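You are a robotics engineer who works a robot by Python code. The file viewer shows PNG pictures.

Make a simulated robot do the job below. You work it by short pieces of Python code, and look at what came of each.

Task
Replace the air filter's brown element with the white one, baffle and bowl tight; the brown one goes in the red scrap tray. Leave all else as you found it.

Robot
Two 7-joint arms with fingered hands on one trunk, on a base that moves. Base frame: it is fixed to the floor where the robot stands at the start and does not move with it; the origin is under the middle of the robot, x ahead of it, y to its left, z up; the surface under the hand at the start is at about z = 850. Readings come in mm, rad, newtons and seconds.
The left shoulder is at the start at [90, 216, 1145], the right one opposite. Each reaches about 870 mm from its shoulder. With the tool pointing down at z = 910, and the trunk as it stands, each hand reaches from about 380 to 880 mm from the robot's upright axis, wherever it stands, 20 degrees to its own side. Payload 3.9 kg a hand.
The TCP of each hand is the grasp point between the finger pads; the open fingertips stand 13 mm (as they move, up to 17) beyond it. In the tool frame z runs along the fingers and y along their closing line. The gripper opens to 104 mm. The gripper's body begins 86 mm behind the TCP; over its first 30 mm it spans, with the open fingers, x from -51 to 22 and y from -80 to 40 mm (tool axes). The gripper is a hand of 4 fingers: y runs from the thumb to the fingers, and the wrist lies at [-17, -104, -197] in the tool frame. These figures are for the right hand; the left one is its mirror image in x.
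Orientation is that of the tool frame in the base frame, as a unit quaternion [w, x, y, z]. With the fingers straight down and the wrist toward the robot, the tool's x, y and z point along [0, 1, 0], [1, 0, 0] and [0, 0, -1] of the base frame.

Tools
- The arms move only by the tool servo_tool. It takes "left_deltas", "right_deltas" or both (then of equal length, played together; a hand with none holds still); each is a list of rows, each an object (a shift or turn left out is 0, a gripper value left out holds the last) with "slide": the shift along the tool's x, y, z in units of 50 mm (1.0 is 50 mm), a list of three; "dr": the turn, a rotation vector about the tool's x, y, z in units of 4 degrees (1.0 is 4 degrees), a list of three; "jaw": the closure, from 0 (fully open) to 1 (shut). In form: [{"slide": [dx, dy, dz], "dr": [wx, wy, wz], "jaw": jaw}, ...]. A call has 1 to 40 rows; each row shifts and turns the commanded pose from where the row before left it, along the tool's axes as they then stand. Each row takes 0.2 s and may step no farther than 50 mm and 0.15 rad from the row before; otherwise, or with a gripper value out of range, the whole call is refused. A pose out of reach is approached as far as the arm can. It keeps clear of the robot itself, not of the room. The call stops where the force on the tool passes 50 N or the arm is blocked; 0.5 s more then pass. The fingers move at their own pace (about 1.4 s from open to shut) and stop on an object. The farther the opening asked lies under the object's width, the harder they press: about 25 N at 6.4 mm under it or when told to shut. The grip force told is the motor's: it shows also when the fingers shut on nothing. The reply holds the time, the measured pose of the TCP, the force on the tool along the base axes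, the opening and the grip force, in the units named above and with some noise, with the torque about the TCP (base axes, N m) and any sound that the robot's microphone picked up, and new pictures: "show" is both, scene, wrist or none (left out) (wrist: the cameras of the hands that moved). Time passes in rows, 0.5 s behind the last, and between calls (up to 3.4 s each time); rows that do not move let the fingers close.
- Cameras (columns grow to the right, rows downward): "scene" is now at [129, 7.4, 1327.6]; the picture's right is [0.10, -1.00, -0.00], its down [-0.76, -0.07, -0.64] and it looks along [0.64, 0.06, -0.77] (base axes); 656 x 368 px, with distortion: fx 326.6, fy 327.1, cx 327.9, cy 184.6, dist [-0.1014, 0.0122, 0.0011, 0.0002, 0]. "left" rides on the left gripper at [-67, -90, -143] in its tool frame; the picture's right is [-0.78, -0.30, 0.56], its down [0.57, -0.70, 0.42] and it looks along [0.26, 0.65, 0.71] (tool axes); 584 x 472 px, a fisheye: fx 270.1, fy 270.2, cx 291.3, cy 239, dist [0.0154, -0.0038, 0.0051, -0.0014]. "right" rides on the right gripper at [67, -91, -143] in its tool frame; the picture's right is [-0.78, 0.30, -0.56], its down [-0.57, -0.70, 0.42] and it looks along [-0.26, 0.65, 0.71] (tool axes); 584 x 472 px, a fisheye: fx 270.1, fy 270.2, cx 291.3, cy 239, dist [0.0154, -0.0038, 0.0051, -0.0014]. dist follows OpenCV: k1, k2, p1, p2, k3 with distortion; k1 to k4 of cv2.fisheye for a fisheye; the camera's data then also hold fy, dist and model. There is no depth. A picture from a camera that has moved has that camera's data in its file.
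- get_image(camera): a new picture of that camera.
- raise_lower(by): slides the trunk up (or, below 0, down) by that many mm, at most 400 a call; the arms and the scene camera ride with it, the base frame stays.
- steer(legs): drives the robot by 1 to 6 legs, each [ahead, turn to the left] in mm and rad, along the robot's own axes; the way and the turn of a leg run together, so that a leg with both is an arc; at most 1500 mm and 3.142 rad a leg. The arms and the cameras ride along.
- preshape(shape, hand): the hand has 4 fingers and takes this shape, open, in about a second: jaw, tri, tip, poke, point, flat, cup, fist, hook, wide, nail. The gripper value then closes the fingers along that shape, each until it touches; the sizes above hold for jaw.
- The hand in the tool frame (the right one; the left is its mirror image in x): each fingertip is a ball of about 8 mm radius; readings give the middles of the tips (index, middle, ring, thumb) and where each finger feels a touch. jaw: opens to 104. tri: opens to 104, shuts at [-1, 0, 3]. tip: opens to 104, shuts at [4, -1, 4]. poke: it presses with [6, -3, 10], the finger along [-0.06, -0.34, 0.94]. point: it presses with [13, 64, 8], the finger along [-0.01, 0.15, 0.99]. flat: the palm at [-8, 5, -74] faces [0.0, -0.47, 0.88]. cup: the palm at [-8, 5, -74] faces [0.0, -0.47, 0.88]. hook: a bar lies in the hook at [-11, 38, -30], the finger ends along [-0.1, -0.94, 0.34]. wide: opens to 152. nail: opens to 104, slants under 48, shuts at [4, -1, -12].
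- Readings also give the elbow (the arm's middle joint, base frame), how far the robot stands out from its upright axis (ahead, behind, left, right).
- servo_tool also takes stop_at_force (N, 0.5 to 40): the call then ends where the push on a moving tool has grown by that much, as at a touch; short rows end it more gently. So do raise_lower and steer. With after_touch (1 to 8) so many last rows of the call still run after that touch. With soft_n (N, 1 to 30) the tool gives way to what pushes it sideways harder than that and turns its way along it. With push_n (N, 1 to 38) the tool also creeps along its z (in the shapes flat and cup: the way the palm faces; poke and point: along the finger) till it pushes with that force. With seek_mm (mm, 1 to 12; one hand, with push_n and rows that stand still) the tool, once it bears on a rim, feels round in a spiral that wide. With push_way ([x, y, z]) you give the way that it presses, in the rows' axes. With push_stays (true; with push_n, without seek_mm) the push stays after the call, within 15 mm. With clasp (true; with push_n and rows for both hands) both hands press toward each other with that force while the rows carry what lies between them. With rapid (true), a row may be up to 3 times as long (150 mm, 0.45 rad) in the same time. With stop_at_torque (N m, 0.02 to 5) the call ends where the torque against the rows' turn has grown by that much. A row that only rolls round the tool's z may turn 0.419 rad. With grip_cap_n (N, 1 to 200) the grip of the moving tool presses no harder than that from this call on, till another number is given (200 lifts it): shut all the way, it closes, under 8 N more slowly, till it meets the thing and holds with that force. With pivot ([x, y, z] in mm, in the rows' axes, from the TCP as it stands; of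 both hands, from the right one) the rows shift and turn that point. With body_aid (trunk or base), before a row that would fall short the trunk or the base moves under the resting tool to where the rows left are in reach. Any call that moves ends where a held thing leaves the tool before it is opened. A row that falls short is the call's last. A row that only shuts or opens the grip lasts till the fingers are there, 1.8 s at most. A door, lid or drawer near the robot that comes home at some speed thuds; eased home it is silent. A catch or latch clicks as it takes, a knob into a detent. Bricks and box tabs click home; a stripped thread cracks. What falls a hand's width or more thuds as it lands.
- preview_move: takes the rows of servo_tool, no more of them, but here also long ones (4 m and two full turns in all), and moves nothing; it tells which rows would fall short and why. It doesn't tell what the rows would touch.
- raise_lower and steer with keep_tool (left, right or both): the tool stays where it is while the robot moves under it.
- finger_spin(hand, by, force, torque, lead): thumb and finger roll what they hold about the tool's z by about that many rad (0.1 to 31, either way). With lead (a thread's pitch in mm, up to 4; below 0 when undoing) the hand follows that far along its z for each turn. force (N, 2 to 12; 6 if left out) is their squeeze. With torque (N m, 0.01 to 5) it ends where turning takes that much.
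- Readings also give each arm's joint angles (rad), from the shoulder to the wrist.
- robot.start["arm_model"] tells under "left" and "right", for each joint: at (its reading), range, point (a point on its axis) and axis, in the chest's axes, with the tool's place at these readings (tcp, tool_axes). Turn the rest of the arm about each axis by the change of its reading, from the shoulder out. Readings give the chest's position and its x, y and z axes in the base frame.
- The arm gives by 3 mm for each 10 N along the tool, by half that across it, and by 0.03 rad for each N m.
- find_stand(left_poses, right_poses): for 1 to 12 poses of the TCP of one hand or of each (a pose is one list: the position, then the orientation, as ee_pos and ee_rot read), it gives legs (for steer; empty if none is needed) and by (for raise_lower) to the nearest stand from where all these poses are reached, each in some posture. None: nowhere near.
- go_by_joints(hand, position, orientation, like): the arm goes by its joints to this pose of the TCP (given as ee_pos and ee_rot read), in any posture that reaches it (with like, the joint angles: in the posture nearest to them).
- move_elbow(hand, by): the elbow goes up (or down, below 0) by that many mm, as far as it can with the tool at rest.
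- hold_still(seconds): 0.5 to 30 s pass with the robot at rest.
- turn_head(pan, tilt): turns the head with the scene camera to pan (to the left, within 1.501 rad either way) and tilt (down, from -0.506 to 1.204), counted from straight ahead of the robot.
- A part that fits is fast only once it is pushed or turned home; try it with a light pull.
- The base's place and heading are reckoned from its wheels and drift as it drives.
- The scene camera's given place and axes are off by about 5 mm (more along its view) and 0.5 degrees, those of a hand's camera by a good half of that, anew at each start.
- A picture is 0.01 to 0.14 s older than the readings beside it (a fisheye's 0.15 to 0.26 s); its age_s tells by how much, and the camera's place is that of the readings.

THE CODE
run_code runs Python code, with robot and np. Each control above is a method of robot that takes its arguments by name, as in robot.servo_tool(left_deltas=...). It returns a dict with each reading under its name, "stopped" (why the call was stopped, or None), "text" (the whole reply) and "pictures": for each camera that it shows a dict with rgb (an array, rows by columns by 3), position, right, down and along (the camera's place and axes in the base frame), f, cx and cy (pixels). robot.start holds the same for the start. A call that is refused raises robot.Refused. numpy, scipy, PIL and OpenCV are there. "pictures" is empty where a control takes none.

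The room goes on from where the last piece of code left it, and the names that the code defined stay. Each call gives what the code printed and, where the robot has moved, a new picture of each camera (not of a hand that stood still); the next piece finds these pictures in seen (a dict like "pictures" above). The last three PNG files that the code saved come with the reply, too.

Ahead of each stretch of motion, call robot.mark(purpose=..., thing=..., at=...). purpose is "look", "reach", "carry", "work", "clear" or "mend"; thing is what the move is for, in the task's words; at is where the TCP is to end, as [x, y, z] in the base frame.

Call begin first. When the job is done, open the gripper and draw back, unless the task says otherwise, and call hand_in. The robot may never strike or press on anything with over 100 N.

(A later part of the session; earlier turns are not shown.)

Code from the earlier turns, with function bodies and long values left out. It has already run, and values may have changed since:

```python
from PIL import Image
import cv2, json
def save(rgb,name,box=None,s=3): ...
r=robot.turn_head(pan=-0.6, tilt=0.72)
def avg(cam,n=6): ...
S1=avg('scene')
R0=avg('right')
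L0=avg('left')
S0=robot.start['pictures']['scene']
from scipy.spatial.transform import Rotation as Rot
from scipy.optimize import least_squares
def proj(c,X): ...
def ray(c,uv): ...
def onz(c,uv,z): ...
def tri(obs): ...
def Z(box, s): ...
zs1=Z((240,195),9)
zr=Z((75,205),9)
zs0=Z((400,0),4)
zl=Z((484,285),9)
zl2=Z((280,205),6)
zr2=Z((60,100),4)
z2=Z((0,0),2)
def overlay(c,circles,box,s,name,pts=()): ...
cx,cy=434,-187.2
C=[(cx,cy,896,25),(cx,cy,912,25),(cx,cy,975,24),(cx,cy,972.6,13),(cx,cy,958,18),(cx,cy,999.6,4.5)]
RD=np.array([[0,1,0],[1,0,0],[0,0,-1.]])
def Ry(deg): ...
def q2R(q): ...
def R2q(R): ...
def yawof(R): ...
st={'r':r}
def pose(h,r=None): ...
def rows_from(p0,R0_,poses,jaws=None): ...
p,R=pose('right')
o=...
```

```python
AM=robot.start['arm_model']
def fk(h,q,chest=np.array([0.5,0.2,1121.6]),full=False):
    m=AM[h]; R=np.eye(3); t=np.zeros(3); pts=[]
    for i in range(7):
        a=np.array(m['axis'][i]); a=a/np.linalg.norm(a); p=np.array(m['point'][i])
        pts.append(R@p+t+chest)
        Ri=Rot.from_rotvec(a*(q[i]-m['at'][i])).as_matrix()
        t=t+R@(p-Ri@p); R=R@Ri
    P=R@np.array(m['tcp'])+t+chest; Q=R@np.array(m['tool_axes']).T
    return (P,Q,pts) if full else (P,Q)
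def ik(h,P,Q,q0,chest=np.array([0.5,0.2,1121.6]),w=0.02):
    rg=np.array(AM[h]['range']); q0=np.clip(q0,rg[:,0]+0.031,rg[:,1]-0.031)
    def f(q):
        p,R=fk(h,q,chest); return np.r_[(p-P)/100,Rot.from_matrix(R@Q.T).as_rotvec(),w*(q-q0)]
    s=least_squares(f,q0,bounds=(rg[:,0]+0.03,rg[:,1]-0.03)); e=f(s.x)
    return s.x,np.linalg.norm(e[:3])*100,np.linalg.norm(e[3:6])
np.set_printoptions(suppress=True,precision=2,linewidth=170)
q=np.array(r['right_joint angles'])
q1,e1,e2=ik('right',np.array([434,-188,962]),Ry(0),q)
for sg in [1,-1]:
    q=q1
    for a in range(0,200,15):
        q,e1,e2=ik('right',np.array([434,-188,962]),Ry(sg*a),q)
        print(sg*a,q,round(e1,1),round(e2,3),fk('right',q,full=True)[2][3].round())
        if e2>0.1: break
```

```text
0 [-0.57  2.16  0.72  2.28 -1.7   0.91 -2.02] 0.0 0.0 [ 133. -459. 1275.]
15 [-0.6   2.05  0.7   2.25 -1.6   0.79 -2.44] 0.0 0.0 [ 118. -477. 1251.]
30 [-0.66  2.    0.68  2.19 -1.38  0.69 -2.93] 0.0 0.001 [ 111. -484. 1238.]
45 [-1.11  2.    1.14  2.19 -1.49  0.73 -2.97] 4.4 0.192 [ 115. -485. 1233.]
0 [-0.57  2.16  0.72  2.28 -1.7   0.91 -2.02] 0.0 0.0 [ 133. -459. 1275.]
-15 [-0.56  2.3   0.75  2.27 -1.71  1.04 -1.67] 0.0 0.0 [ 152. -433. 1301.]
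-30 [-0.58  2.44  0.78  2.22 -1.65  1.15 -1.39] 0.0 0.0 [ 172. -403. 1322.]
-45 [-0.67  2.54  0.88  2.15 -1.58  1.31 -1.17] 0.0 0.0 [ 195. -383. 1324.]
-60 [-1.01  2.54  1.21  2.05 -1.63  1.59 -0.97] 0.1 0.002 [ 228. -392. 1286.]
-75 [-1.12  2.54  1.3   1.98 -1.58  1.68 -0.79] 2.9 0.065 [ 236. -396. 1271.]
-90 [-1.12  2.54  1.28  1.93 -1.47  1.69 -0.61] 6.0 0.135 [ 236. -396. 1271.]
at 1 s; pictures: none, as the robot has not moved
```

```python
def yrange(h,P,q0,chest,y0=0,w=0.02):
    q1,e1,e2=ik(h,P,Ry(y0),q0,chest); q1,e1,e2=ik(h,P,Ry(y0),q1,chest)
    if e1>1 or e2>0.01: return None
    out=[]
    for sg in [-1,1]:
        q=q1;last=y0
        for a in range(10,260,10):
            qn,e1,e2=ik(h,P,Ry(y0+sg*a),q,chest,w)
            if e1>1 or e2>0.01 or np.abs(qn-q).max()>0.8: break
            q=qn;last=y0+sg*a
        out.append(last)
    return out,q1
q=np.array(r['right_joint angles'])
qf=q.copy(); qf[4]+=np.pi; qf[5]*=-1; qf[6]+=np.pi
for dx in [0,-100]:
  for dz in [-100,0,100,200,300]:
    ch=np.array([dx,0,1121.6+dz])
    print(dx,dz,yrange('right',np.array([434,-188,962]),q,ch),'| flip',yrange('right',np.array([434,-188,962]),qf,ch))
```

```text
0 -100 ([-70, 20], array([-0.32,  2.09,  0.74,  2.18, -1.44,  1.13, -2.24])) | flip None
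0 0 ([-60, 30], array([-0.57,  2.16,  0.72,  2.27, -1.7 ,  0.91, -2.02])) | flip None
0 100 ([-250, 30], array([ 0.1 ,  1.02, -0.13,  2.37, -2.44,  1.48, -2.39])) | flip ([-70, 250], array([-0.08,  0.25, -0.36,  2.48, -0.04, -1.72,  0.41]))
0 200 ([-250, 30], array([-0.07,  0.89, -0.26,  2.26, -2.69,  1.26, -2.46])) | flip ([-90, 250], array([-0.13,  0.78, -0.59,  2.35,  0.05, -1.3 ,  0.89]))
0 300 ([-250, 40], array([ 0.08,  1.01, -0.63,  2.06, -2.83,  1.  , -2.19])) | flip ([-120, 250], array([-0.24,  0.58, -0.6 ,  2.07, -0.12, -1.05,  0.81]))
-100 -100 ([-40, 20], array([-0.65,  2.37,  0.87,  1.82, -1.34,  0.94, -2.38])) | flip ([-50, 100], array([-0.6 ,  2.33,  0.87,  2.2 ,  1.56, -0.94,  1.19]))
-100 0 ([-250, 20], array([ 0.57,  0.94, -0.17,  2.04, -2.31,  1.65, -2.52])) | flip ([-140, 230], array([ 0.53,  0.92, -0.41,  2.3 ,  0.69, -1.68,  0.94]))
-100 100 ([-250, 30], array([ 0.36,  0.86, -0.23,  2.04, -2.49,  1.46, -2.54])) | flip ([-100, 230], array([ 0.31,  0.81, -0.5 ,  2.23,  0.42, -1.51,  0.87]))
-100 200 ([-250, 30], array([ 0.21,  0.75, -0.3 ,  1.93, -2.66,  1.26, -2.59])) | flip ([-100, 230], array([ 0.15,  0.67, -0.56,  2.06,  0.2 , -1.29,  0.8 ]))
-100 300 ([-250, 30], array([ 0.12,  0.62, -0.35,  1.74, -2.81,  1.03, -2.66])) | flip ([-170, 220], array([ 0.06,  0.5 , -0.57,  1.8 ,  0.03, -1.06,  0.73]))
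at 1 s; pictures: none, as the robot has not moved
```

```python
for dz in [0,120]:
    ch=np.array([0,0,1121.6+dz]); q=np.array([0.3,1.0,-0.13,2.37,-2.44,1.48,-2.39])
    for a in range(30,-200,-20):
        q,e1,e2=ik('right',np.array([434,-188,962]),Ry(a),q,ch)
        pts=fk('right',q,ch,True)[2]
        print(dz,a,q,round(e1,1),round(e2,3),pts[3].round(),pts[5].round())
print(onz(S1,(302,196),852), tri([(S1,(265.3,56.5)),(R0,zr2(1022,102)),(S0,zs0(572,62))]))
```

```text
0 30 [ 0.21  1.09  0.09  2.25 -1.89  1.45 -2.97] 0.0 0.001 [ 145. -478. 1002.] [ 352. -255. 1159.]
0 10 [ 0.28  1.09  0.04  2.34 -2.09  1.59 -2.56] 0.0 0.0 [ 160. -475. 1005.] [ 334. -223. 1159.]
0 -10 [ 0.42  1.04 -0.07  2.39 -2.28  1.84 -2.19] 0.0 0.0 [ 192. -461. 1003.] [ 328. -186. 1159.]
0 -30 [ 0.7   1.16 -0.37  2.35 -2.25  1.98 -1.71] 0.0 0.001 [ 231. -463. 1061.] [ 335. -150. 1159.]
0 -50 [ 1.19  1.27 -0.92  2.25 -2.02  1.98 -1.18] 0.0 0.002 [ 265. -450. 1152.] [ 354. -119. 1159.]
0 -70 [ 1.53  1.23 -1.31  2.12 -1.81  1.98 -0.79] 0.0 0.001 [ 287. -421. 1204.] [ 382.  -96. 1159.]
0 -90 [ 1.69  1.15 -1.52  1.98 -1.6   1.98 -0.48] 0.0 0.0 [ 301. -398. 1228.] [ 417.  -84. 1159.]
0 -110 [ 1.74  1.11 -1.63  1.85 -1.41  1.98 -0.21] 0.0 0.0 [ 309. -385. 1235.] [ 454.  -84. 1159.]
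0 -130 [ 1.72  1.09 -1.66  1.74 -1.25  1.98  0.05] 0.0 0.0 [ 313. -383. 1229.] [ 488.  -97. 1159.]
0 -150 [ 1.69  1.1  -1.67  1.66 -1.1   1.94  0.31] 0.0 0.0 [ 311. -388. 1222.] [ 516. -121. 1159.]
0 -170 [ 1.66  1.15 -1.69  1.62 -0.95  1.87  0.56] 0.0 0.0 [ 303. -400. 1217.] [ 534. -153. 1159.]
0 -190 [ 1.63  1.22 -1.7   1.62 -0.83  1.75  0.81] 0.0 0.0 [ 288. -417. 1214.] [ 540. -190. 1159.]
120 30 [ 0.03  1.22 -0.16  2.22 -2.03  1.04 -2.97] 0.0 0.001 [ 106. -492. 1138.] [ 352. -255. 1159.]
120 10 [ 0.05  1.12 -0.16  2.32 -2.33  1.26 -2.53] 0.0 0.0 [ 111. -481. 1114.] [ 334. -223. 1159.]
120 -10 [ 0.14  1.   -0.23  2.38 -2.58  1.56 -2.19] 0.0 0.0 [ 132. -460. 1085.] [ 328. -186. 1159.]
120 -30 [ 0.23  0.86 -0.33  2.37 -2.78  1.87 -1.93] 0.0 0.0 [ 160. -431. 1059.] [ 335. -150. 1159.]
120 -50 [ 0.7   1.06 -0.77  2.25 -2.49  1.98 -1.27] 0.1 0.002 [ 242. -445. 1150.] [ 354. -119. 1159.]
120 -70 [ 1.09  1.08 -1.18  2.09 -2.17  1.98 -0.77] 0.0 0.001 [ 294. -422. 1217.] [ 382.  -96. 1159.]
120 -90 [ 1.25  1.02 -1.35  1.93 -1.93  1.98 -0.43] 0.0 0.0 [ 316. -400. 1241.] [ 417.  -84. 1159.]
120 -110 [ 1.3   0.98 -1.41  1.79 -1.74  1.98 -0.16] 0.0 0.0 [ 325. -389. 1245.] [ 454.  -84. 1159.]
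120 -130 [ 1.27  0.97 -1.39  1.67 -1.58  1.98  0.1 ] 0.0 0.0 [ 325. -388. 1237.] [ 488.  -97. 1159.]
120 -150 [ 1.22  0.98 -1.35  1.58 -1.43  1.95  0.35] 0.0 0.0 [ 320. -393. 1227.] [ 516. -121. 1159.]
120 -170 [ 1.17  1.01 -1.32  1.54 -1.3   1.88  0.6 ] 0.0 0.0 [ 310. -405. 1220.] [ 534. -153. 1159.]
120 -190 [ 1.11  1.08 -1.28  1.53 -1.18  1.76  0.84] 0.0 0.0 [ 294. -421. 1217.] [ 540. -190. 1159.]
[ 582.82 -295.38  852.  ] (array([ 723.2, -308.7, 1114.7]), [array([-0.4, -0.6]), array([-0.3,  0.6]), array([0.1, 0.1])])
at 1 s; pictures: none, as the robot has not moved
```

```python
from scipy.interpolate import PchipInterpolator, CubicSpline
from scipy.spatial.transform import Slerp
log=[]
def show(r,h='right'):
    st['r']=r; log.append(r)
    hs=[h] if h!='both' else ['left','right']
    for h in hs:
        p,R=pose(h,r)
        print(f"t={r['time']} {h} p={p} yaw={yawof(R):.1f} z={R[:,2].round(3).tolist()} F={r[h+'_wrist_force']} M={r[h+'_moment']} w={r[h+'_gripper_width']} g={r[h+'_grasp_force']} stop={r['stopped']}")
    std=('time','left_','right_','trunk travel','robot x','stands out','chest','head pan')
    for l in r['text'].split('\n'):
        if not l.startswith(std) or 'touch' in l or 'mean' in l: print('   ',l)
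    return r
def plan(h,wps,Rend,jaw=None,vmax=40,wmax=0.13,start=None,rot_span=(0,1),nmin=2):
    # smooth path through the waypoints, easing in and out
    p0,R0_=start if start is not None else pose(h)
    P=np.array([p0]+[np.array(w,float) for w in wps])
    d=np.r_[0,np.cumsum(np.maximum(np.linalg.norm(np.diff(P,axis=0),axis=1),1e-3))]
    f=PchipInterpolator(d/d[-1],P,axis=0)
    rv=Rot.from_matrix(R0_.T@Rend).as_rotvec()
    for n in range(nmin,41):
        t=np.arange(1,n+1)/n; s=0.35*t+0.65*(3*t**2-2*t**3)
        u=np.clip((s-rot_span[0])/(rot_span[1]-rot_span[0]),0,1)
        ps=[(f(a),R0_@Rot.from_rotvec(rv*b).as_matrix()) for a,b in zip(s,u)]
        rows=rows_from(p0,R0_,ps)
        if max(np.linalg.norm(x['slide']) for x in rows)*50<=vmax and max(np.linalg.norm(x['dr']) for x in rows)*np.radians(4)<=wmax: break
    if jaw is not None: rows[0]['jaw']=float(jaw)
    return rows
def servo(h,rows,**k):
    return show(robot.servo_tool(**{h+'_deltas':rows},**k),h)
def jw(w): return float(np.clip(1-w/104,0,1))
AX=np.array([434.0,-188.0])
rows=plan('right',[[415,-230,1100],[434,-188,1035]],Ry(-55),jaw=jw(80))
print(len(rows),robot.preview_move(right_deltas=rows)['text'])
robot.mark(purpose="reach", thing="bowl", at=[434,-188,955])
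show(robot.preshape(shape='tri',hand='right'))
r=servo('right',rows)
print(r['right_joint angles'],r['right_fingertips'],r['right_elbow'])
R1=avg('right',4); S2=avg('scene',3)
```

```text
10 every row is in reach
right fingertips at the last pose, as now bent (base frame): [[477.0, -229.0, 1032.0], [459.0, -243.0, 1031.0], [439.0, -256.0, 1035.0], [399.0, -139.0, 1034.0]]
t=2.4 right p=[ 374.8 -338.9 1183.4] yaw=0.0 z=[0.0, 0.0, -1.0] F=[-1.1, 0.1, -0.3] M=[0.0, 0.01, -0.01] w=104.2 g=0.0 stop=None
t=4.9 right p=[ 433.4 -187.  1032.6] yaw=-55.1 z=[0.001, -0.002, -1.0] F=[-0.2, 0.4, -0.2] M=[-0.01, -0.01, -0.02] w=80.2 g=0.0 stop=None
    right joints allow a turn about the tool's z of: [0.349, -1.396]
[-0.468, 2.567, 0.826, 2.047, -1.354, 1.457, -1.197] [[11.0, 48.0, 4.0], [-10.7, 47.7, 4.4], [-29.6, -7.6, -53.8], [0.9, -49.1, 2.8]] [170.5, -370.5, 1348.9]
at 5 s; pictures: scene, right
```

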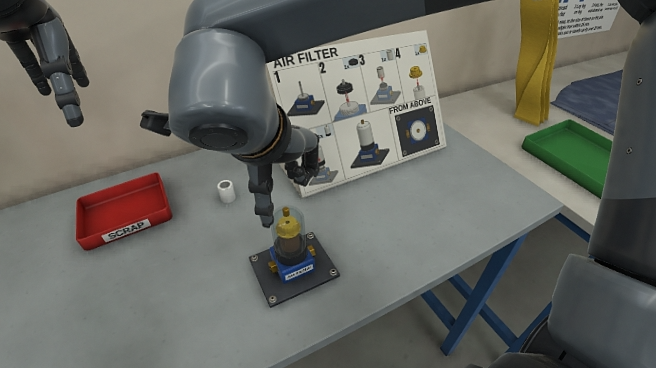

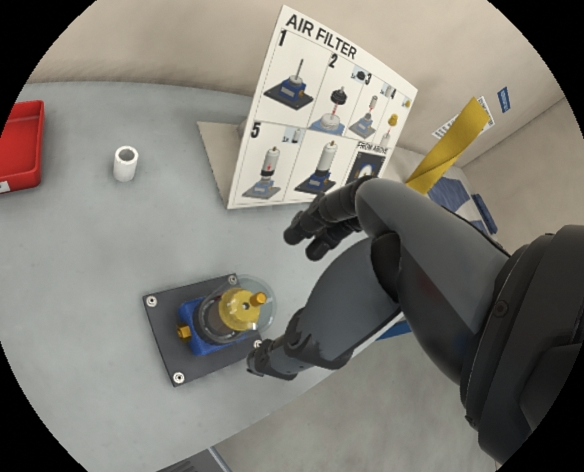

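```python
C=[(434,-188,899,27),(434,-188,914,27),(434,-188,980,26.5),(434,-188,974,14),(434,-188,960,19),(434,-188,1002,5)]
overlay(R1,C,(135,260,295,395),7,'a.png',pts=[(394.4,-127.8,864),(485,-137.6,864),(472.3,-248.4,864),(382,-238,864),(434,-188,974)])
save(S2['rgb'],'b.png',(310,30,460,130),7)
save(R1['rgb'],'c.png',(100,135,150,190),14)
```

```text
at 5 s; pictures: a.png, b.png, c.png
```

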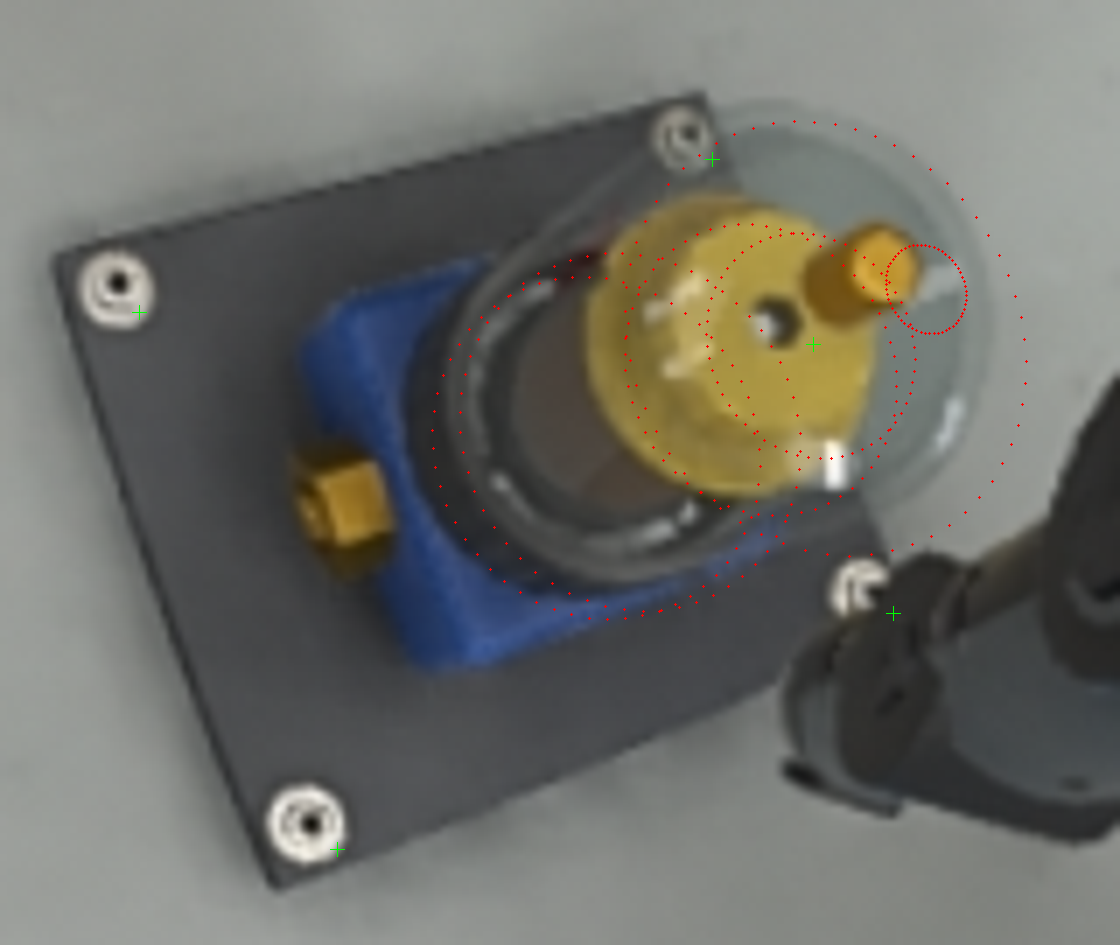

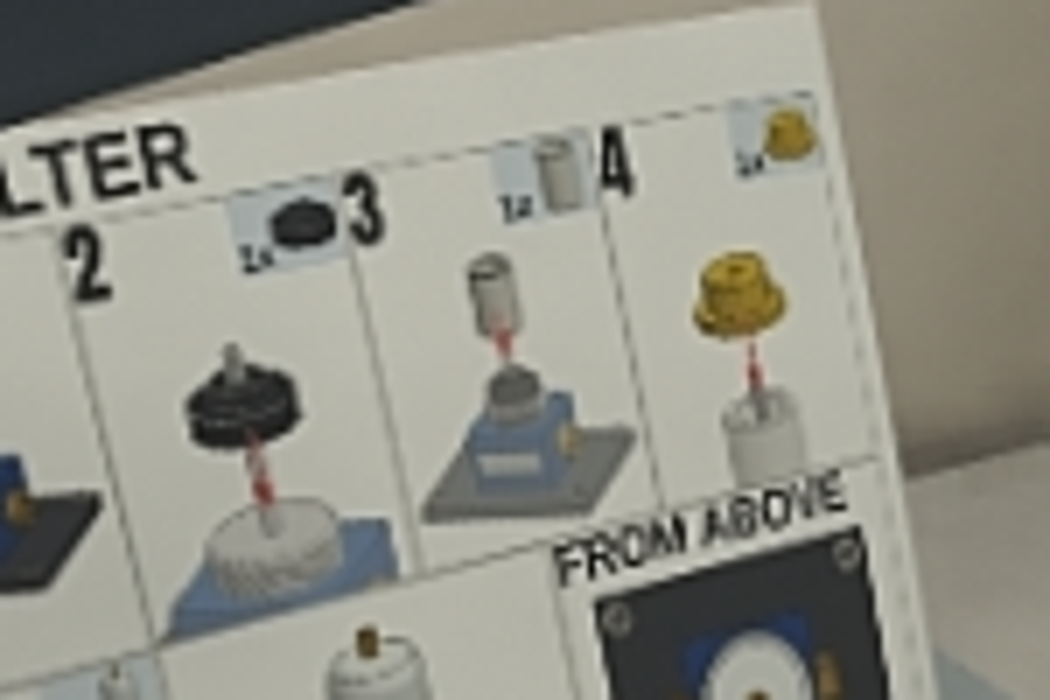

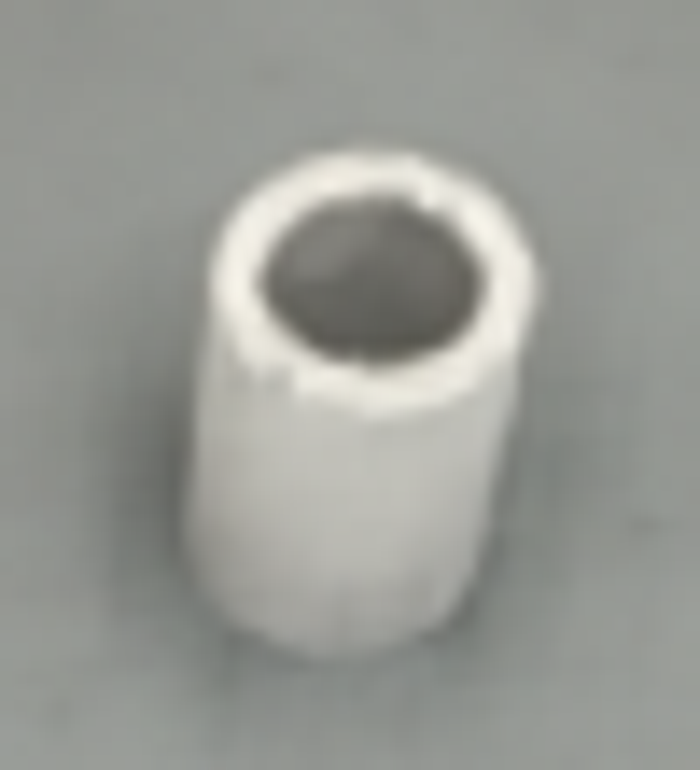

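```python
OBS=[]  # (camera name, picture, point name, uv)
def add(cn,c,d,zf):
    for k,v in d.items(): OBS.append((cn,c,k,zf(*v)))
add('scene',S1,dict(FL=(295,938),FR=(840,695),BR=(633,368),BL=(130,567),drain=(411,128),hole=(426,243)),zs1)
add('scene',S1,dict(white=(451,369)),z2)
add('scene',S0,dict(FL=(112,1005),FR=(389,1052),BR=(372,868),BL=(116,826),drain=(369,716),hole=(342,767),white=(133,507)),zs0)
add('right',R0,dict(FL=(122,497),FR=(546,892),BR=(832,552),BL=(436,187),drain=(532,187),hole=(517,275)),zr)
add('right',R0,dict(white=(518,264)),zr2)
add('left',L0,dict(FL=(384,936),BR=(680,138),BL=(183,467),drain=(848,430),hole=(775,457)),zl)
add('left',L0,dict(white=(1029,178)),zl2)
add('right',R1,dict(FL=(307,824),FR=(862,590),BR=(681,136),BL=(116,289),drain=(886,265),hole=(777,323)),Z((135,260),7))
add('right',R1,dict(white=(372,279)),Z((100,135),14))
CAL={k:np.zeros(6) for k in ['scene','left','right']}
def corr(c,e):
    B=np.stack([c['right'],c['down'],c['along']],1); B2=B@Rot.from_rotvec(e[3:]).as_matrix()
    d=dict(c); d['position']=c['position']+B@e[:3]; d['right'],d['down'],d['along']=B2.T; return d
def BA(verbose=True):
    names=sorted(set(o[2] for o in OBS)); X0=[]
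    for n in names: X0.append(tri([(o[1],o[3]) for o in OBS if o[2]==n])[0])
    cams=['scene','left','right']; sig={'scene':np.array([3,3,5,.006,.006,.006]),'left':np.array([2,2,3,.004,.004,.004]),'right':np.array([2,2,3,.004,.004,.004])}
    pics=[]
    for o in OBS:
        if not any(o[1] is p for p in pics): pics.append(o[1])
    pi=[[o[1] is p for p in pics].index(True) for o in OBS]; ps=np.array([.3,.3,.3,.0008,.0008,.0008])
    N=len(names)*3
    def f(x):
        X=dict(zip(names,x[:N].reshape(-1,3))); E=dict(zip(cams,x[N:N+18].reshape(3,6))); PE=x[N+18:].reshape(-1,6)
        cc={}; res=[]
        for o,i in zip(OBS,pi):
            if i not in cc: cc[i]=corr(o[1],E[o[0]]*sig[o[0]]+PE[i]*ps)
            res.append((proj(cc[i],X[o[2]])[0]-o[3])/0.35)
        return np.r_[np.concatenate(res),x[N:]]
    s=least_squares(f,np.r_[np.ravel(X0),np.zeros(18+6*len(pics))])
    cov=np.linalg.inv(s.jac.T@s.jac); sd=np.sqrt(np.diag(cov))
    X=dict(zip(names,s.x[:N].reshape(-1,3)))
    for i,c in enumerate(cams): CAL[c]=s.x[N+6*i:N+6*i+6]*sig[c]
    if verbose:
        for i,n in enumerate(names): print(n,X[n],sd[3*i:3*i+3])
        for c in cams: print(c,CAL[c][:3],np.degrees(CAL[c][3:]))
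        print('rms px',np.sqrt(np.mean(s.fun[:2*len(OBS)]**2))*0.35)
        if 'FR' in X: print('plate centre',(X['FL']+X['FR']+X['BL']+X['BR'])/4)
    return X
X=BA()
```

```text
BL [ 489.14 -138.57  859.63] [0.81 0.79 2.28]
BR [ 476.92 -250.34  858.81] [0.77 0.86 2.21]
FL [ 397.84 -128.58  858.82] [0.77 0.77 2.06]
FR [ 385.69 -239.83  858.41] [0.77 0.82 2.06]
drain [ 437.17 -189.    998.5 ] [0.69 0.73 1.83]
hole [ 437.07 -189.17  970.51] [0.7  0.74 1.88]
white [ 676.44 -160.8   889.02] [1.56 0.95 2.79]
scene [3.2  0.65 0.59] [ 0.29 -0.31  0.09]
left [-0.58 -0.73  3.15] [-0.05 -0.13  0.02]
right [ 0.75 -0.39 -0.07] [-0.16  0.37 -0.03]
rms px 0.20186086685755641
plate centre [ 437.4  -189.33  858.92]
at 5 s; pictures: none, as the robot has not moved
```

```python
AX=np.array([437.2,-189.2])
robot.mark(purpose="reach", thing="bowl", at=[*AX,953])
rows=plan('right',[[*AX,1010],[*AX,953]],Ry(-55),vmax=25)
r=servo('right',rows)
print(r['right_joint angles'],r['right_fingertips'])
R2=avg('right',3)
overlay(corr(R2,CAL['right']),[(*AX,896,27),(*AX,911,27),(*AX,977,26.5),(*AX,970.5,14),(*AX,957,19),(*AX,998.5,5)],(140,190,380,410),5,'a.png',pts=[X[k] for k in ['FL','BL','BR','FR']])
```

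```text
t=6.0 right p=[ 438.5 -192.3  956.5] yaw=-55.0 z=[-0.004, 0.001, -1.0] F=[0.0, -0.1, 0.5] M=[0.0, 0.01, 0.02] w=80.2 g=0.0 stop=None
    right joints allow a turn about the tool's z of: [0.175, -1.396]
[-0.827, 2.564, 1.004, 2.068, -1.583, 1.438, -1.04] [[11.0, 48.0, 4.0], [-10.7, 47.7, 4.4], [-29.6, -7.6, -53.8], [0.9, -49.1, 2.8]]
at 6 s; pictures: scene, right, a.png
```

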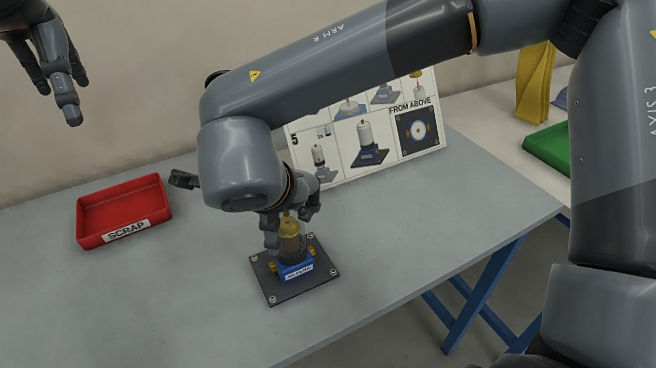

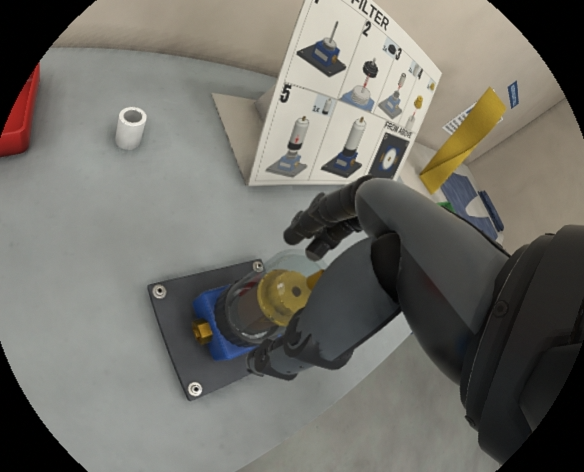

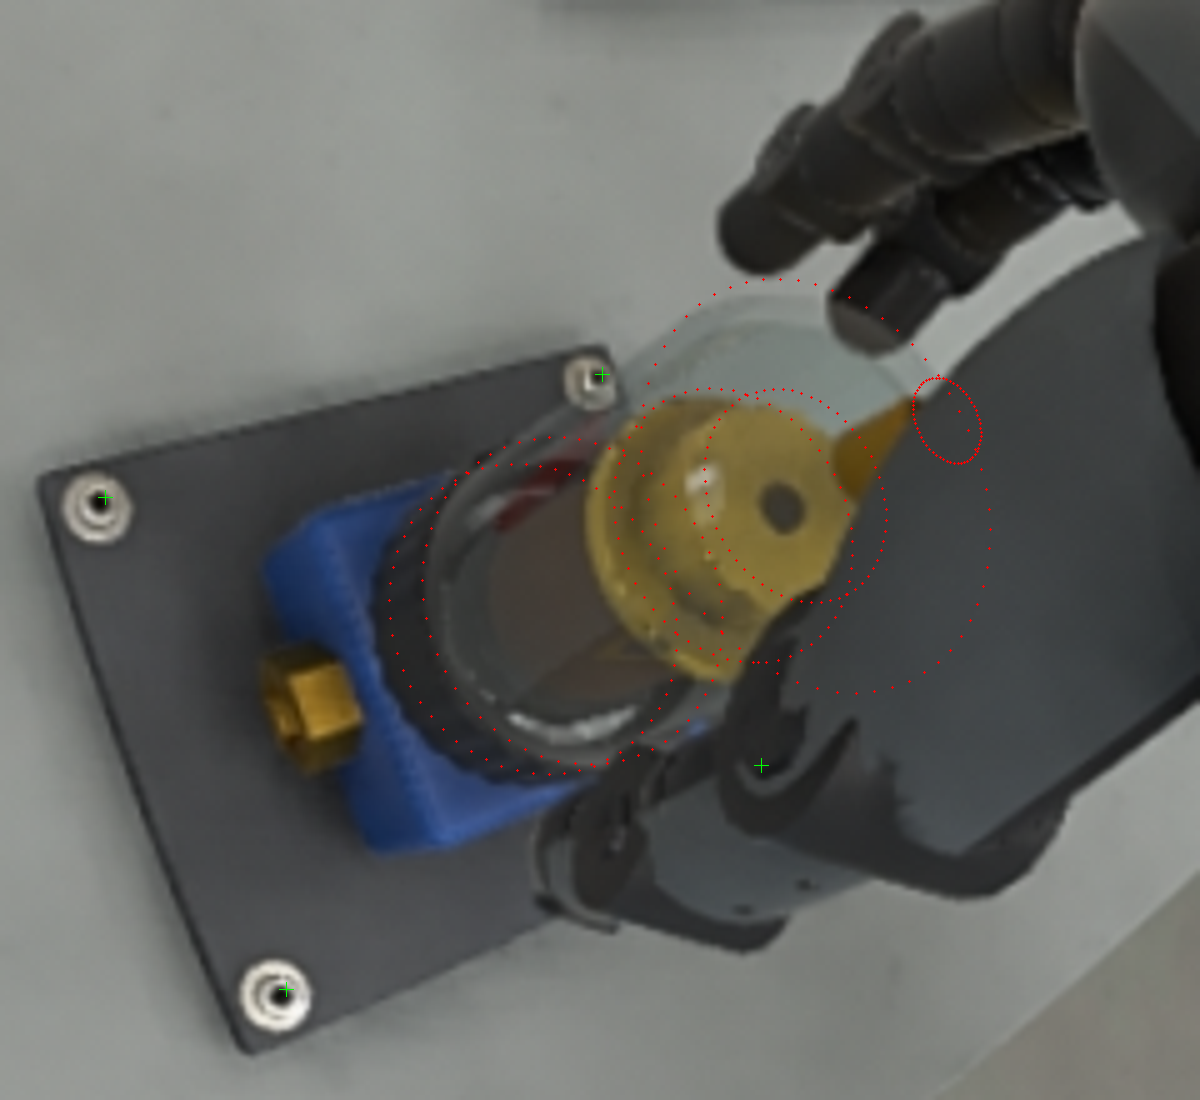

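```python
g=robot.get_image(camera='right'); print(g['text']); print(g['pictures']['right']['position'],R2['position'],r['pictures'])
add('right',R2,dict(FL=(276,995),BR=(592,382),BL=(97,507),hole=(783,506)),Z((140,190),5))
X=BA()
```

```text
taken
[ 441.8  -78.  1099. ] [ 441.8  -78.  1099. ] {}
BL [ 489.22 -137.71  857.82] [0.74 0.74 2.2 ]
BR [ 477.22 -249.84  856.6 ] [0.69 0.83 2.08]
FL [ 397.78 -127.76  857.11] [0.73 0.74 1.98]
FR [ 385.66 -239.36  856.77] [0.73 0.81 2.02]
drain [ 437.41 -188.54  997.36] [0.68 0.72 1.8 ]
hole [ 437.36 -188.67  968.89] [0.67 0.72 1.81]
white [ 677.53 -159.97  886.78] [1.49 0.93 2.71]
scene [3.19 0.73 0.67] [ 0.19 -0.39  0.07]
left [-0.86 -0.7   3.69] [-0.12 -0.19  0.05]
right [ 0.84 -1.03  0.12] [-0.22  0.28 -0.09]
rms px 0.2107126907011617
plate centre [ 437.47 -188.67  857.07]
at 6 s; pictures: none, as the robot has not moved
```

```python
AX=np.array([437.4,-188.7])
CMD={'right':(np.array([437.8,-190.2,955.4]),Ry(-54.9)),'left':pose('left',robot.start)}
def apply(h,rows):
    p,R=CMD[h]
    for x in rows:
        p=p+R@(np.array(x.get('slide',[0,0,0]))*50); R=R@Rot.from_rotvec(np.array(x.get('dr',[0,0,0]))*np.radians(4)).as_matrix()
    CMD[h]=(p,R)
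def servo(h,rows,**k):
    r=robot.servo_tool(**{h+'_deltas':rows},**k); apply(h,rows)
    if r['stopped'] or 'push_n' in k or 'soft_n' in k: CMD[h]=pose(h,r)
    show(r,h); print('    cmd',CMD[h][0],round(yawof(CMD[h][1]),1)); return r
def go(h,wps,Rend,**k): return plan(h,wps,Rend,start=CMD[h],**k)
rows=go('right',[[*AX,954]],Ry(-51),jaw=jw(62))+[{'jaw':1.0},{},{},{}]
r=servo('right',rows)
print(r['text'])
```

```text
t=8.5 right p=[ 438.3 -189.5  953.5] yaw=-51.2 z=[-0.003, 0.001, -1.0] F=[1.5, -1.5, 1.0] M=[0.01, -0.01, 0.06] w=41.9 g=24.7 stop=None
    left_mean force: [-0.17, -0.08, -0.32]
    right_mean force: [0.77, -1.25, 0.17]
    right_touch: [[8.4, 25.6, 3.7], [-10.0, 25.0, 2.7], -, [0.4, -25.7, 3.3]]
    right joints allow a turn about the tool's z of: [0.175, -1.396]
    cmd [ 437.4 -188.7  954. ] -51.0
time: 8.5
left_ee_pos: [578.8, 9.3, 1183.1]
left_ee_rot: [0.0, 0.707, 0.707, 0.0]
left_wrist_force: [-0.1, -0.1, 1.2]
left_mean force: [-0.17, -0.08, -0.32]
left_moment: [0.0, -0.03, 0.0]
left_gripper_width: 103.7
left_grasp_force: 0.1
left_shape: jaw
left_fingertips: [[-12.5, 58.9, 2.5], [10.9, 59.9, 4.0], [34.4, 59.7, -0.5], [0.0, -59.3, 1.2]]
left_joint angles: [1.717, 0.799, -0.874, 1.41, -1.922, 1.724, -2.25]
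left_elbow: [350.1, 310.0, 1234.1]
right_ee_pos: [438.3, -189.5, 953.5]
right_ee_rot: [-0.001, 0.943, 0.332, -0.001]
right_wrist_force: [1.5, -1.5, 1.0]
right_mean force: [0.77, -1.25, 0.17]
right_moment: [0.01, -0.01, 0.06]
right_gripper_width: 41.9
right_grasp_force: 24.7
right_shape: tri
right_fingertips: [[9.2, 29.8, 3.6], [-10.8, 28.7, 3.8], [-29.5, -7.6, -61.5], [-0.7, -31.9, 2.9]]
right_touch: [[8.4, 25.6, 3.7], [-10.0, 25.0, 2.7], -, [0.4, -25.7, 3.3]]
right_joint angles: [-0.822, 2.553, 1.0, 2.093, -1.607, 1.407, -1.075]
right_elbow: [213.3, -383.5, 1313.1]
right joints allow a turn about the tool's z of: [0.175, -1.396]
trunk travel left (down, up): [-575.0, 365.0]
robot x, y, heading: [0.2, 0.3, 0.003]
stands out: [655.0, 235.0, 389.0, 461.0]
chest position: [0.1, -0.5, 1120.8]
chest axes: [[1.0, 0.0, -0.0004], [0.0, 1.0, 0.0003], [0.0004, -0.0003, 1.0]]
head pan, tilt: [-0.599, 0.719]
at 9 s; pictures: scene, right
```

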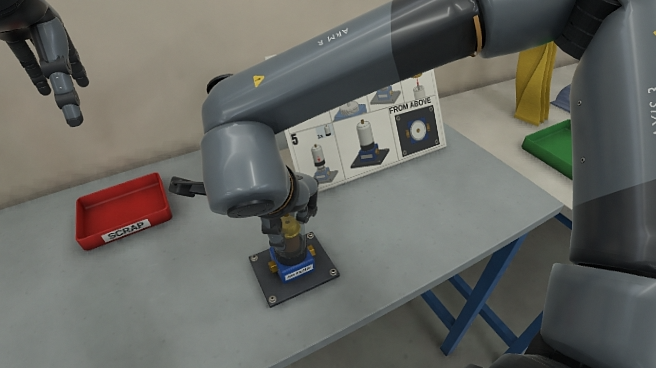

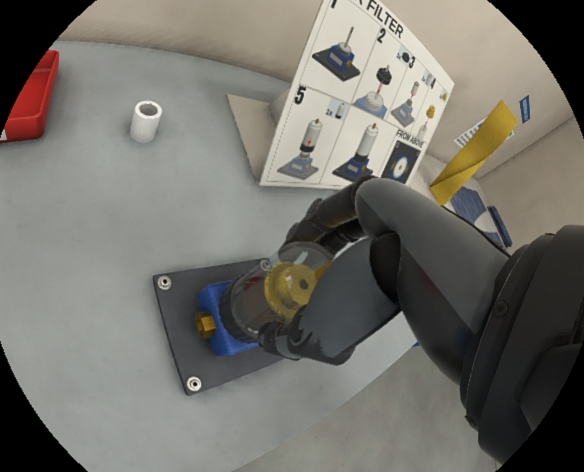

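```python
def roll(deg,n,dz=0.0):  # deg>0: anticlockwise from above; dz>0: up
    return [{'dr':[0,0,-deg/n/4],'slide':[0,0,-dz/n/50]} for i in range(n)]
robot.mark(purpose="work", thing="bowl: unscrew", at=[*AX,954])
r=servo('right',roll(4,2))
r=servo('right',roll(6,2))
print(r['right_fingertips'],r['right_touch'])
```

```text
t=9.2 right p=[ 437.5 -190.   954.9] yaw=-47.4 z=[-0.005, 0.002, -1.0] F=[0.8, -3.1, 0.3] M=[0.03, 0.02, -0.23] w=41.8 g=25.1 stop=None
    right_touch: [[9.4, 24.8, 4.2], [-10.1, 23.9, 2.4], -, [2.6, -26.1, 3.5]]
    right joints allow a turn about the tool's z of: [0.349, -1.396]
    cmd [ 437.4 -188.7  954. ] -47.0
t=9.9 right p=[ 437.5 -190.4  955. ] yaw=-41.7 z=[-0.006, -0.001, -1.0] F=[0.3, -4.2, 0.3] M=[0.0, 0.04, -0.37] w=41.5 g=25.3 stop=None
    right_touch: [[8.8, 25.4, 3.9], [-10.0, 23.2, 4.7], -, [2.8, -27.1, 3.2]]
    right joints allow a turn about the tool's z of: [0.349, -1.222]
    cmd [ 437.4 -188.7  954. ] -41.0
[[9.2, 29.8, 3.6], [-11.1, 28.3, 3.4], [-29.6, -4.1, -64.2], [2.7, -32.2, 2.5]] [[8.8, 25.4, 3.9], [-10.0, 23.2, 4.7], None, [2.8, -27.1, 3.2]]
at 10 s; pictures: scene, right
```

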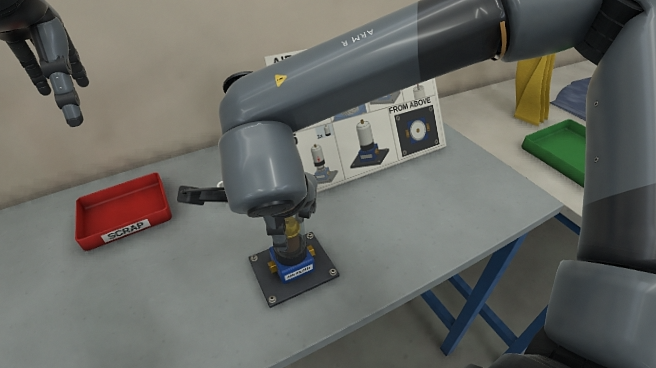

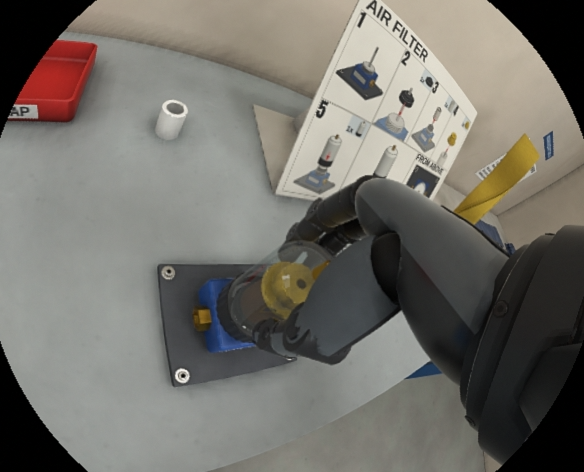

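```python
r=servo('right',roll(18,3))
r=servo('right',roll(46,5,0.4))
print(r['right_fingertips'],r['right_joint angles'])
R3=avg('right',3)
```

```text
t=10.8 right p=[ 438.9 -189.4  954.7] yaw=-23.2 z=[-0.001, 0.002, -1.0] F=[0.9, -0.9, 0.6] M=[-0.04, 0.03, -0.08] w=41.3 g=25.5 stop=None
    right_touch: [[8.9, 25.5, 4.4], [-10.3, 24.3, 3.8], -, [-0.7, -26.3, 2.8]]
    right joints allow a turn about the tool's z of: [0.698, -0.873]
    cmd [ 437.4 -188.7  954. ] -23.0
t=12.2 right p=[ 438.9 -189.4  955.2] yaw=23.1 z=[0.006, 0.001, -1.0] F=[1.9, -0.9, 0.5] M=[0.01, -0.01, -0.06] w=40.6 g=24.8 stop=None
    right_touch: [[9.2, 24.4, 4.2], [-9.6, 23.5, 3.8], -, [0.5, -26.1, 3.2]]
    right joints allow a turn about the tool's z of: [1.571, -0.175]
    cmd [ 437.4 -188.7  954.4] 23.0
[[9.2, 29.8, 3.6], [-11.9, 28.8, 3.8], [-29.6, -4.1, -64.2], [-1.0, -31.9, 3.3]] [-0.827, 2.021, 0.855, 2.199, -1.531, 0.719, -2.684]
at 12 s; pictures: scene, right
```

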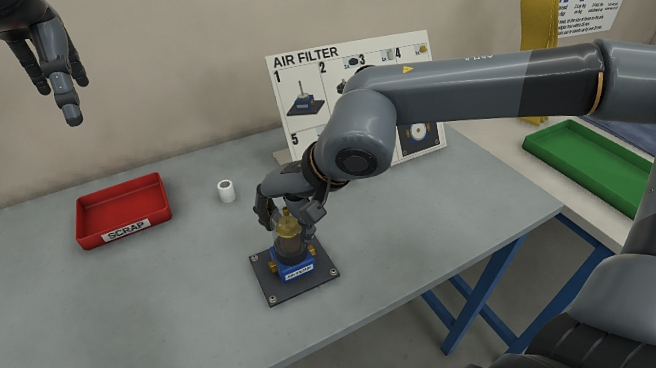

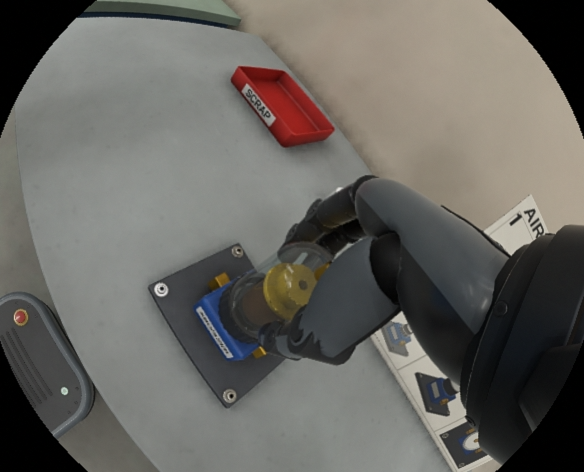

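```python
def ease(n):
    t=np.arange(0,n+1)/n; s=0.5*t+0.5*(3*t**2-2*t**3); return np.diff(s)
def roll_to(p0,y0,p1,y1,n):
    s=np.cumsum(ease(n)); p0=np.array(p0,float); p1=np.array(p1,float)
    return rows_from(p0,Ry(y0),[(p0+(p1-p0)*a,Ry(y0+(y1-y0)*a)) for a in s])
AX=np.array([438.2,-189.2])
turned=74
def undo_stroke(zg=954,pull=2.0,ya=-51,yb=28):
    global turned
    p,R=CMD['right']
    rows=[{'jaw':jw(61)}]+roll_to(p,yawof(R),[p[0],p[1],zg],ya,5)
    # shift of the axis estimate is taken in the first turning row's neighbours
    rows+=[{'jaw':1.0}]+roll_to([p[0],p[1],zg],ya,[p[0],p[1],zg+pull],yb,6)+[{},{},{}]
    r=servo('right',rows); turned+=yb-ya; print('turned',turned); return r
robot.servo_tool  # (no move)
p,R=CMD['right']
rows=[{'jaw':jw(61)}]+rows_from(p,R,[(p+(np.array([*AX,954])-p)*a,Ry(23+(-51-23)*a)) for a in np.cumsum(ease(12))])
rows+=[{'jaw':1.0}]+roll_to([*AX,954],-51,[*AX,956],28,11)+[{},{},{}]
print(max(np.linalg.norm(x.get('dr',[0]))*np.radians(4) for x in rows))
r=servo('right',rows); turned+=79
```

```text
0.1564239868297546
t=19.9 right p=[ 438.6 -189.3  954.6] yaw=28.0 z=[0.0, 0.004, -1.0] F=[-1.4, 0.2, -0.6] M=[-0.05, 0.11, -0.03] w=39.2 g=25.1 stop=None
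    left_mean force: [0.27, -0.24, -0.06]
    right_mean force: [-1.46, 1.12, -1.27]
    right_touch: [[8.5, 24.9, 4.2], [-8.9, 23.7, 4.1], -, [-1.4, -26.8, 2.3]]
    right joints allow a turn about the tool's z of: [1.571, 0.0]
    cmd [ 438.2 -189.2  956. ] 28.0
at 20 s; pictures: scene, right
```

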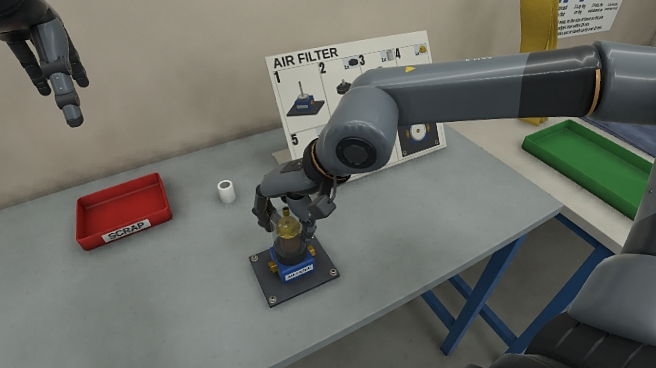

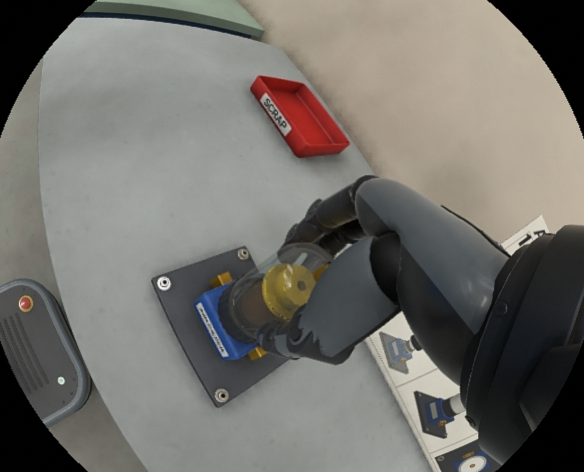

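```python
def undo_stroke(zg=954,pull=3.5,ya=-51,yb=27):
    global turned
    p,R=CMD['right']
    rows=[{'jaw':jw(60)}]+roll_to(p,yawof(R),[*AX,zg],ya,5)
    rows+=[{'jaw':1.0}]+roll_to([*AX,zg],ya,[*AX,zg+pull],yb,6)+[{},{},{}]
    r=servo('right',rows); turned+=yb-ya; print('turned',turned); return r
Sa=avg('scene',4)
r=undo_stroke(955)
Sb=avg('scene',4)
def strip(pics,box,s,name):
    ims=[np.array(Image.fromarray(p['rgb']).crop(box).resize(((box[2]-box[0])*s,(box[3]-box[1])*s),Image.BICUBIC)) for p in pics]
    Image.fromarray(np.concatenate(ims,1)).save(name)
strip([S1,Sa,Sb],(265,195,315,275),9,'a.png')
```

```text
t=25.3 right p=[ 437.3 -187.9  956.1] yaw=26.8 z=[0.0, 0.0, -1.0] F=[0.6, 3.4, -5.3] M=[0.02, 0.01, 0.0] w=39.5 g=24.8 stop=None
    left_mean force: [0.07, -0.14, 0.02]
    right_mean force: [0.53, 2.22, -5.63]
    right_touch: [[7.1, 25.3, 3.7], [-10.5, 23.7, 3.9], -, [1.1, -25.6, 3.0]]
    right joints allow a turn about the tool's z of: [1.571, 0.0]
    cmd [ 438.2 -189.2  958.5] 27.0
turned 231
at 25 s; pictures: scene, a.png
```

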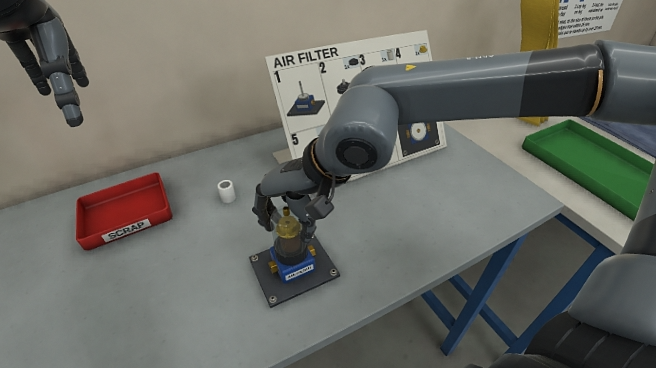

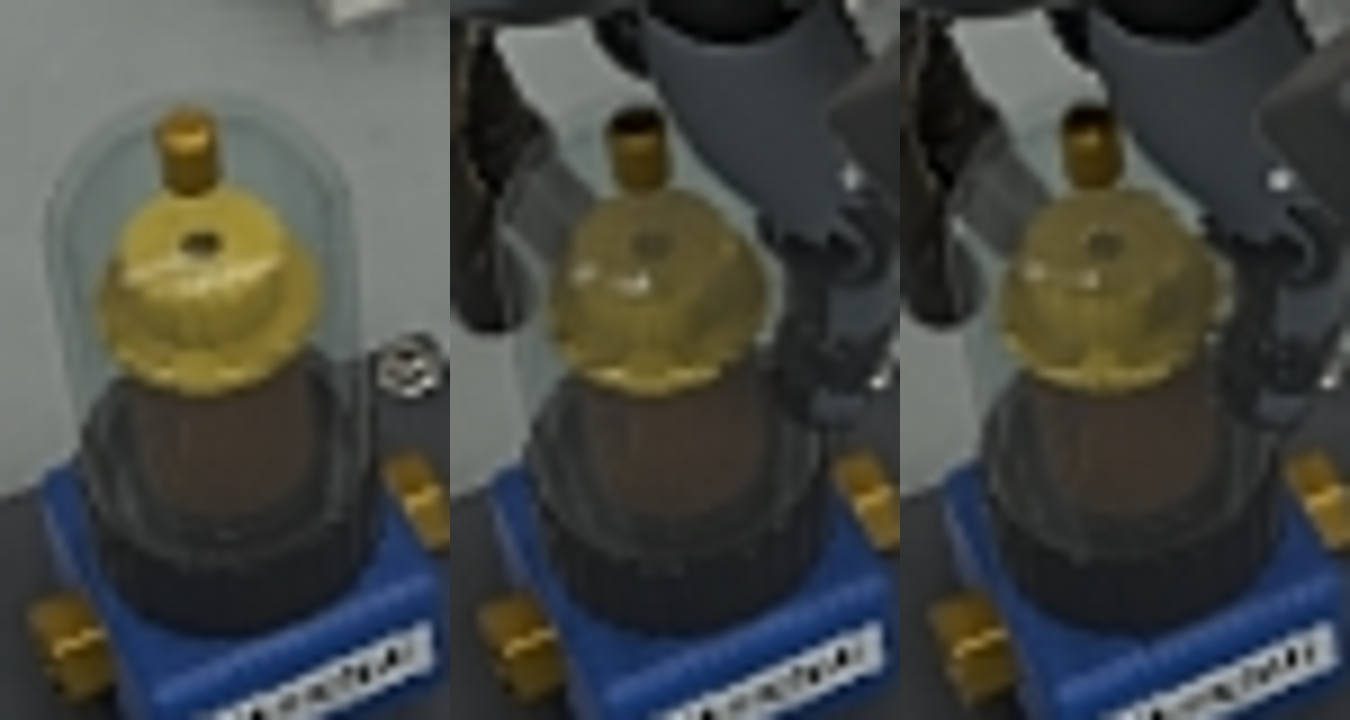

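```python
for i in range(5):
    r=undo_stroke(955+(turned-150)/360*2.0)
    if r['stopped'] or r['right_mean force'][2]>-2.8: break
Sb=avg('scene',4)
strip([S1,Sa,Sb],(265,195,315,275),9,'a.png')
```

```text
t=31.1 right p=[ 438.6 -190.2  955.3] yaw=27.2 z=[0.003, 0.001, -1.0] F=[-1.4, 2.4, -6.7] M=[-0.04, 0.14, -0.02] w=39.9 g=25.5 stop=None
    left_mean force: [-0.37, -0.15, 0.38]
    right_mean force: [-1.86, 2.5, -6.65]
    right_touch: [[7.8, 24.7, 4.0], [-9.5, 23.5, 3.7], -, [-0.4, -26.1, 2.5]]
    right joints allow a turn about the tool's z of: [1.571, 0.0]
    cmd [ 438.2  -189.2   958.95] 27.0
turned 309
t=36.9 right p=[ 439.1 -190.1  955.3] yaw=26.7 z=[0.001, -0.003, -1.0] F=[-1.2, 1.9, -7.0] M=[0.0, 0.0, -0.01] w=39.2 g=25.4 stop=None
    left_mean force: [-0.19, -0.18, 0.1]
    right_mean force: [-0.38, 1.62, -7.31]
    right_touch: [[7.3, 24.5, 3.8], [-9.8, 22.8, 4.0], -, [-0.5, -26.3, 2.9]]
    right joints allow a turn about the tool's z of: [1.571, 0.0]
    cmd [ 438.2  -189.2   959.38] 27.0
turned 387
t=42.7 right p=[ 439.2 -189.4  956.7] yaw=26.8 z=[0.004, 0.002, -1.0] F=[1.3, 0.6, -3.6] M=[0.04, -0.04, -0.04] w=40.1 g=24.5 stop=None
    left_mean force: [0.11, 0.24, 0.14]
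    right_mean force: [1.13, 0.21, -3.21]
    right_touch: [[9.1, 24.8, 4.1], [-8.6, 24.2, 4.9], -, [-0.1, -25.8, 3.2]]
    right joints allow a turn about the tool's z of: [1.571, 0.0]
    cmd [ 438.2  -189.2   959.82] 27.0
turned 465
t=47.7 right p=[ 439.4 -189.   957.3] yaw=26.9 z=[0.0, 0.004, -1.0] F=[-0.5, 1.6, -7.3] M=[0.0, 0.02, 0.02] w=40.5 g=24.8 stop=None
    left_mean force: [0.01, -0.16, -0.06]
    right_mean force: [-0.3, 2.03, -6.4]
    right_touch: [[7.6, 24.5, 4.3], [-9.1, 25.3, 4.1], -, [-0.2, -25.2, 2.4]]
    right joints allow a turn about the tool's z of: [1.571, 0.0]
    cmd [ 438.2  -189.2   960.25] 27.0
turned 543
t=53.8 right p=[ 440.  -190.6  958. ] yaw=26.8 z=[0.003, 0.001, -1.0] F=[2.8, -1.4, -5.8] M=[-0.04, 0.01, -0.02] w=40.0 g=24.7 stop=None
    left_mean force: [0.19, -0.48, 0.1]
    right_mean force: [0.59, -1.44, -4.98]
    right_touch: [[9.0, 25.3, 4.1], [-10.2, 22.8, 4.0], -, [1.0, -26.9, 3.3]]
    right joints allow a turn about the tool's z of: [1.571, 0.0]
    cmd [ 438.2  -189.2   960.68] 27.0
turned 621
at 54 s; pictures: scene, a.png
```

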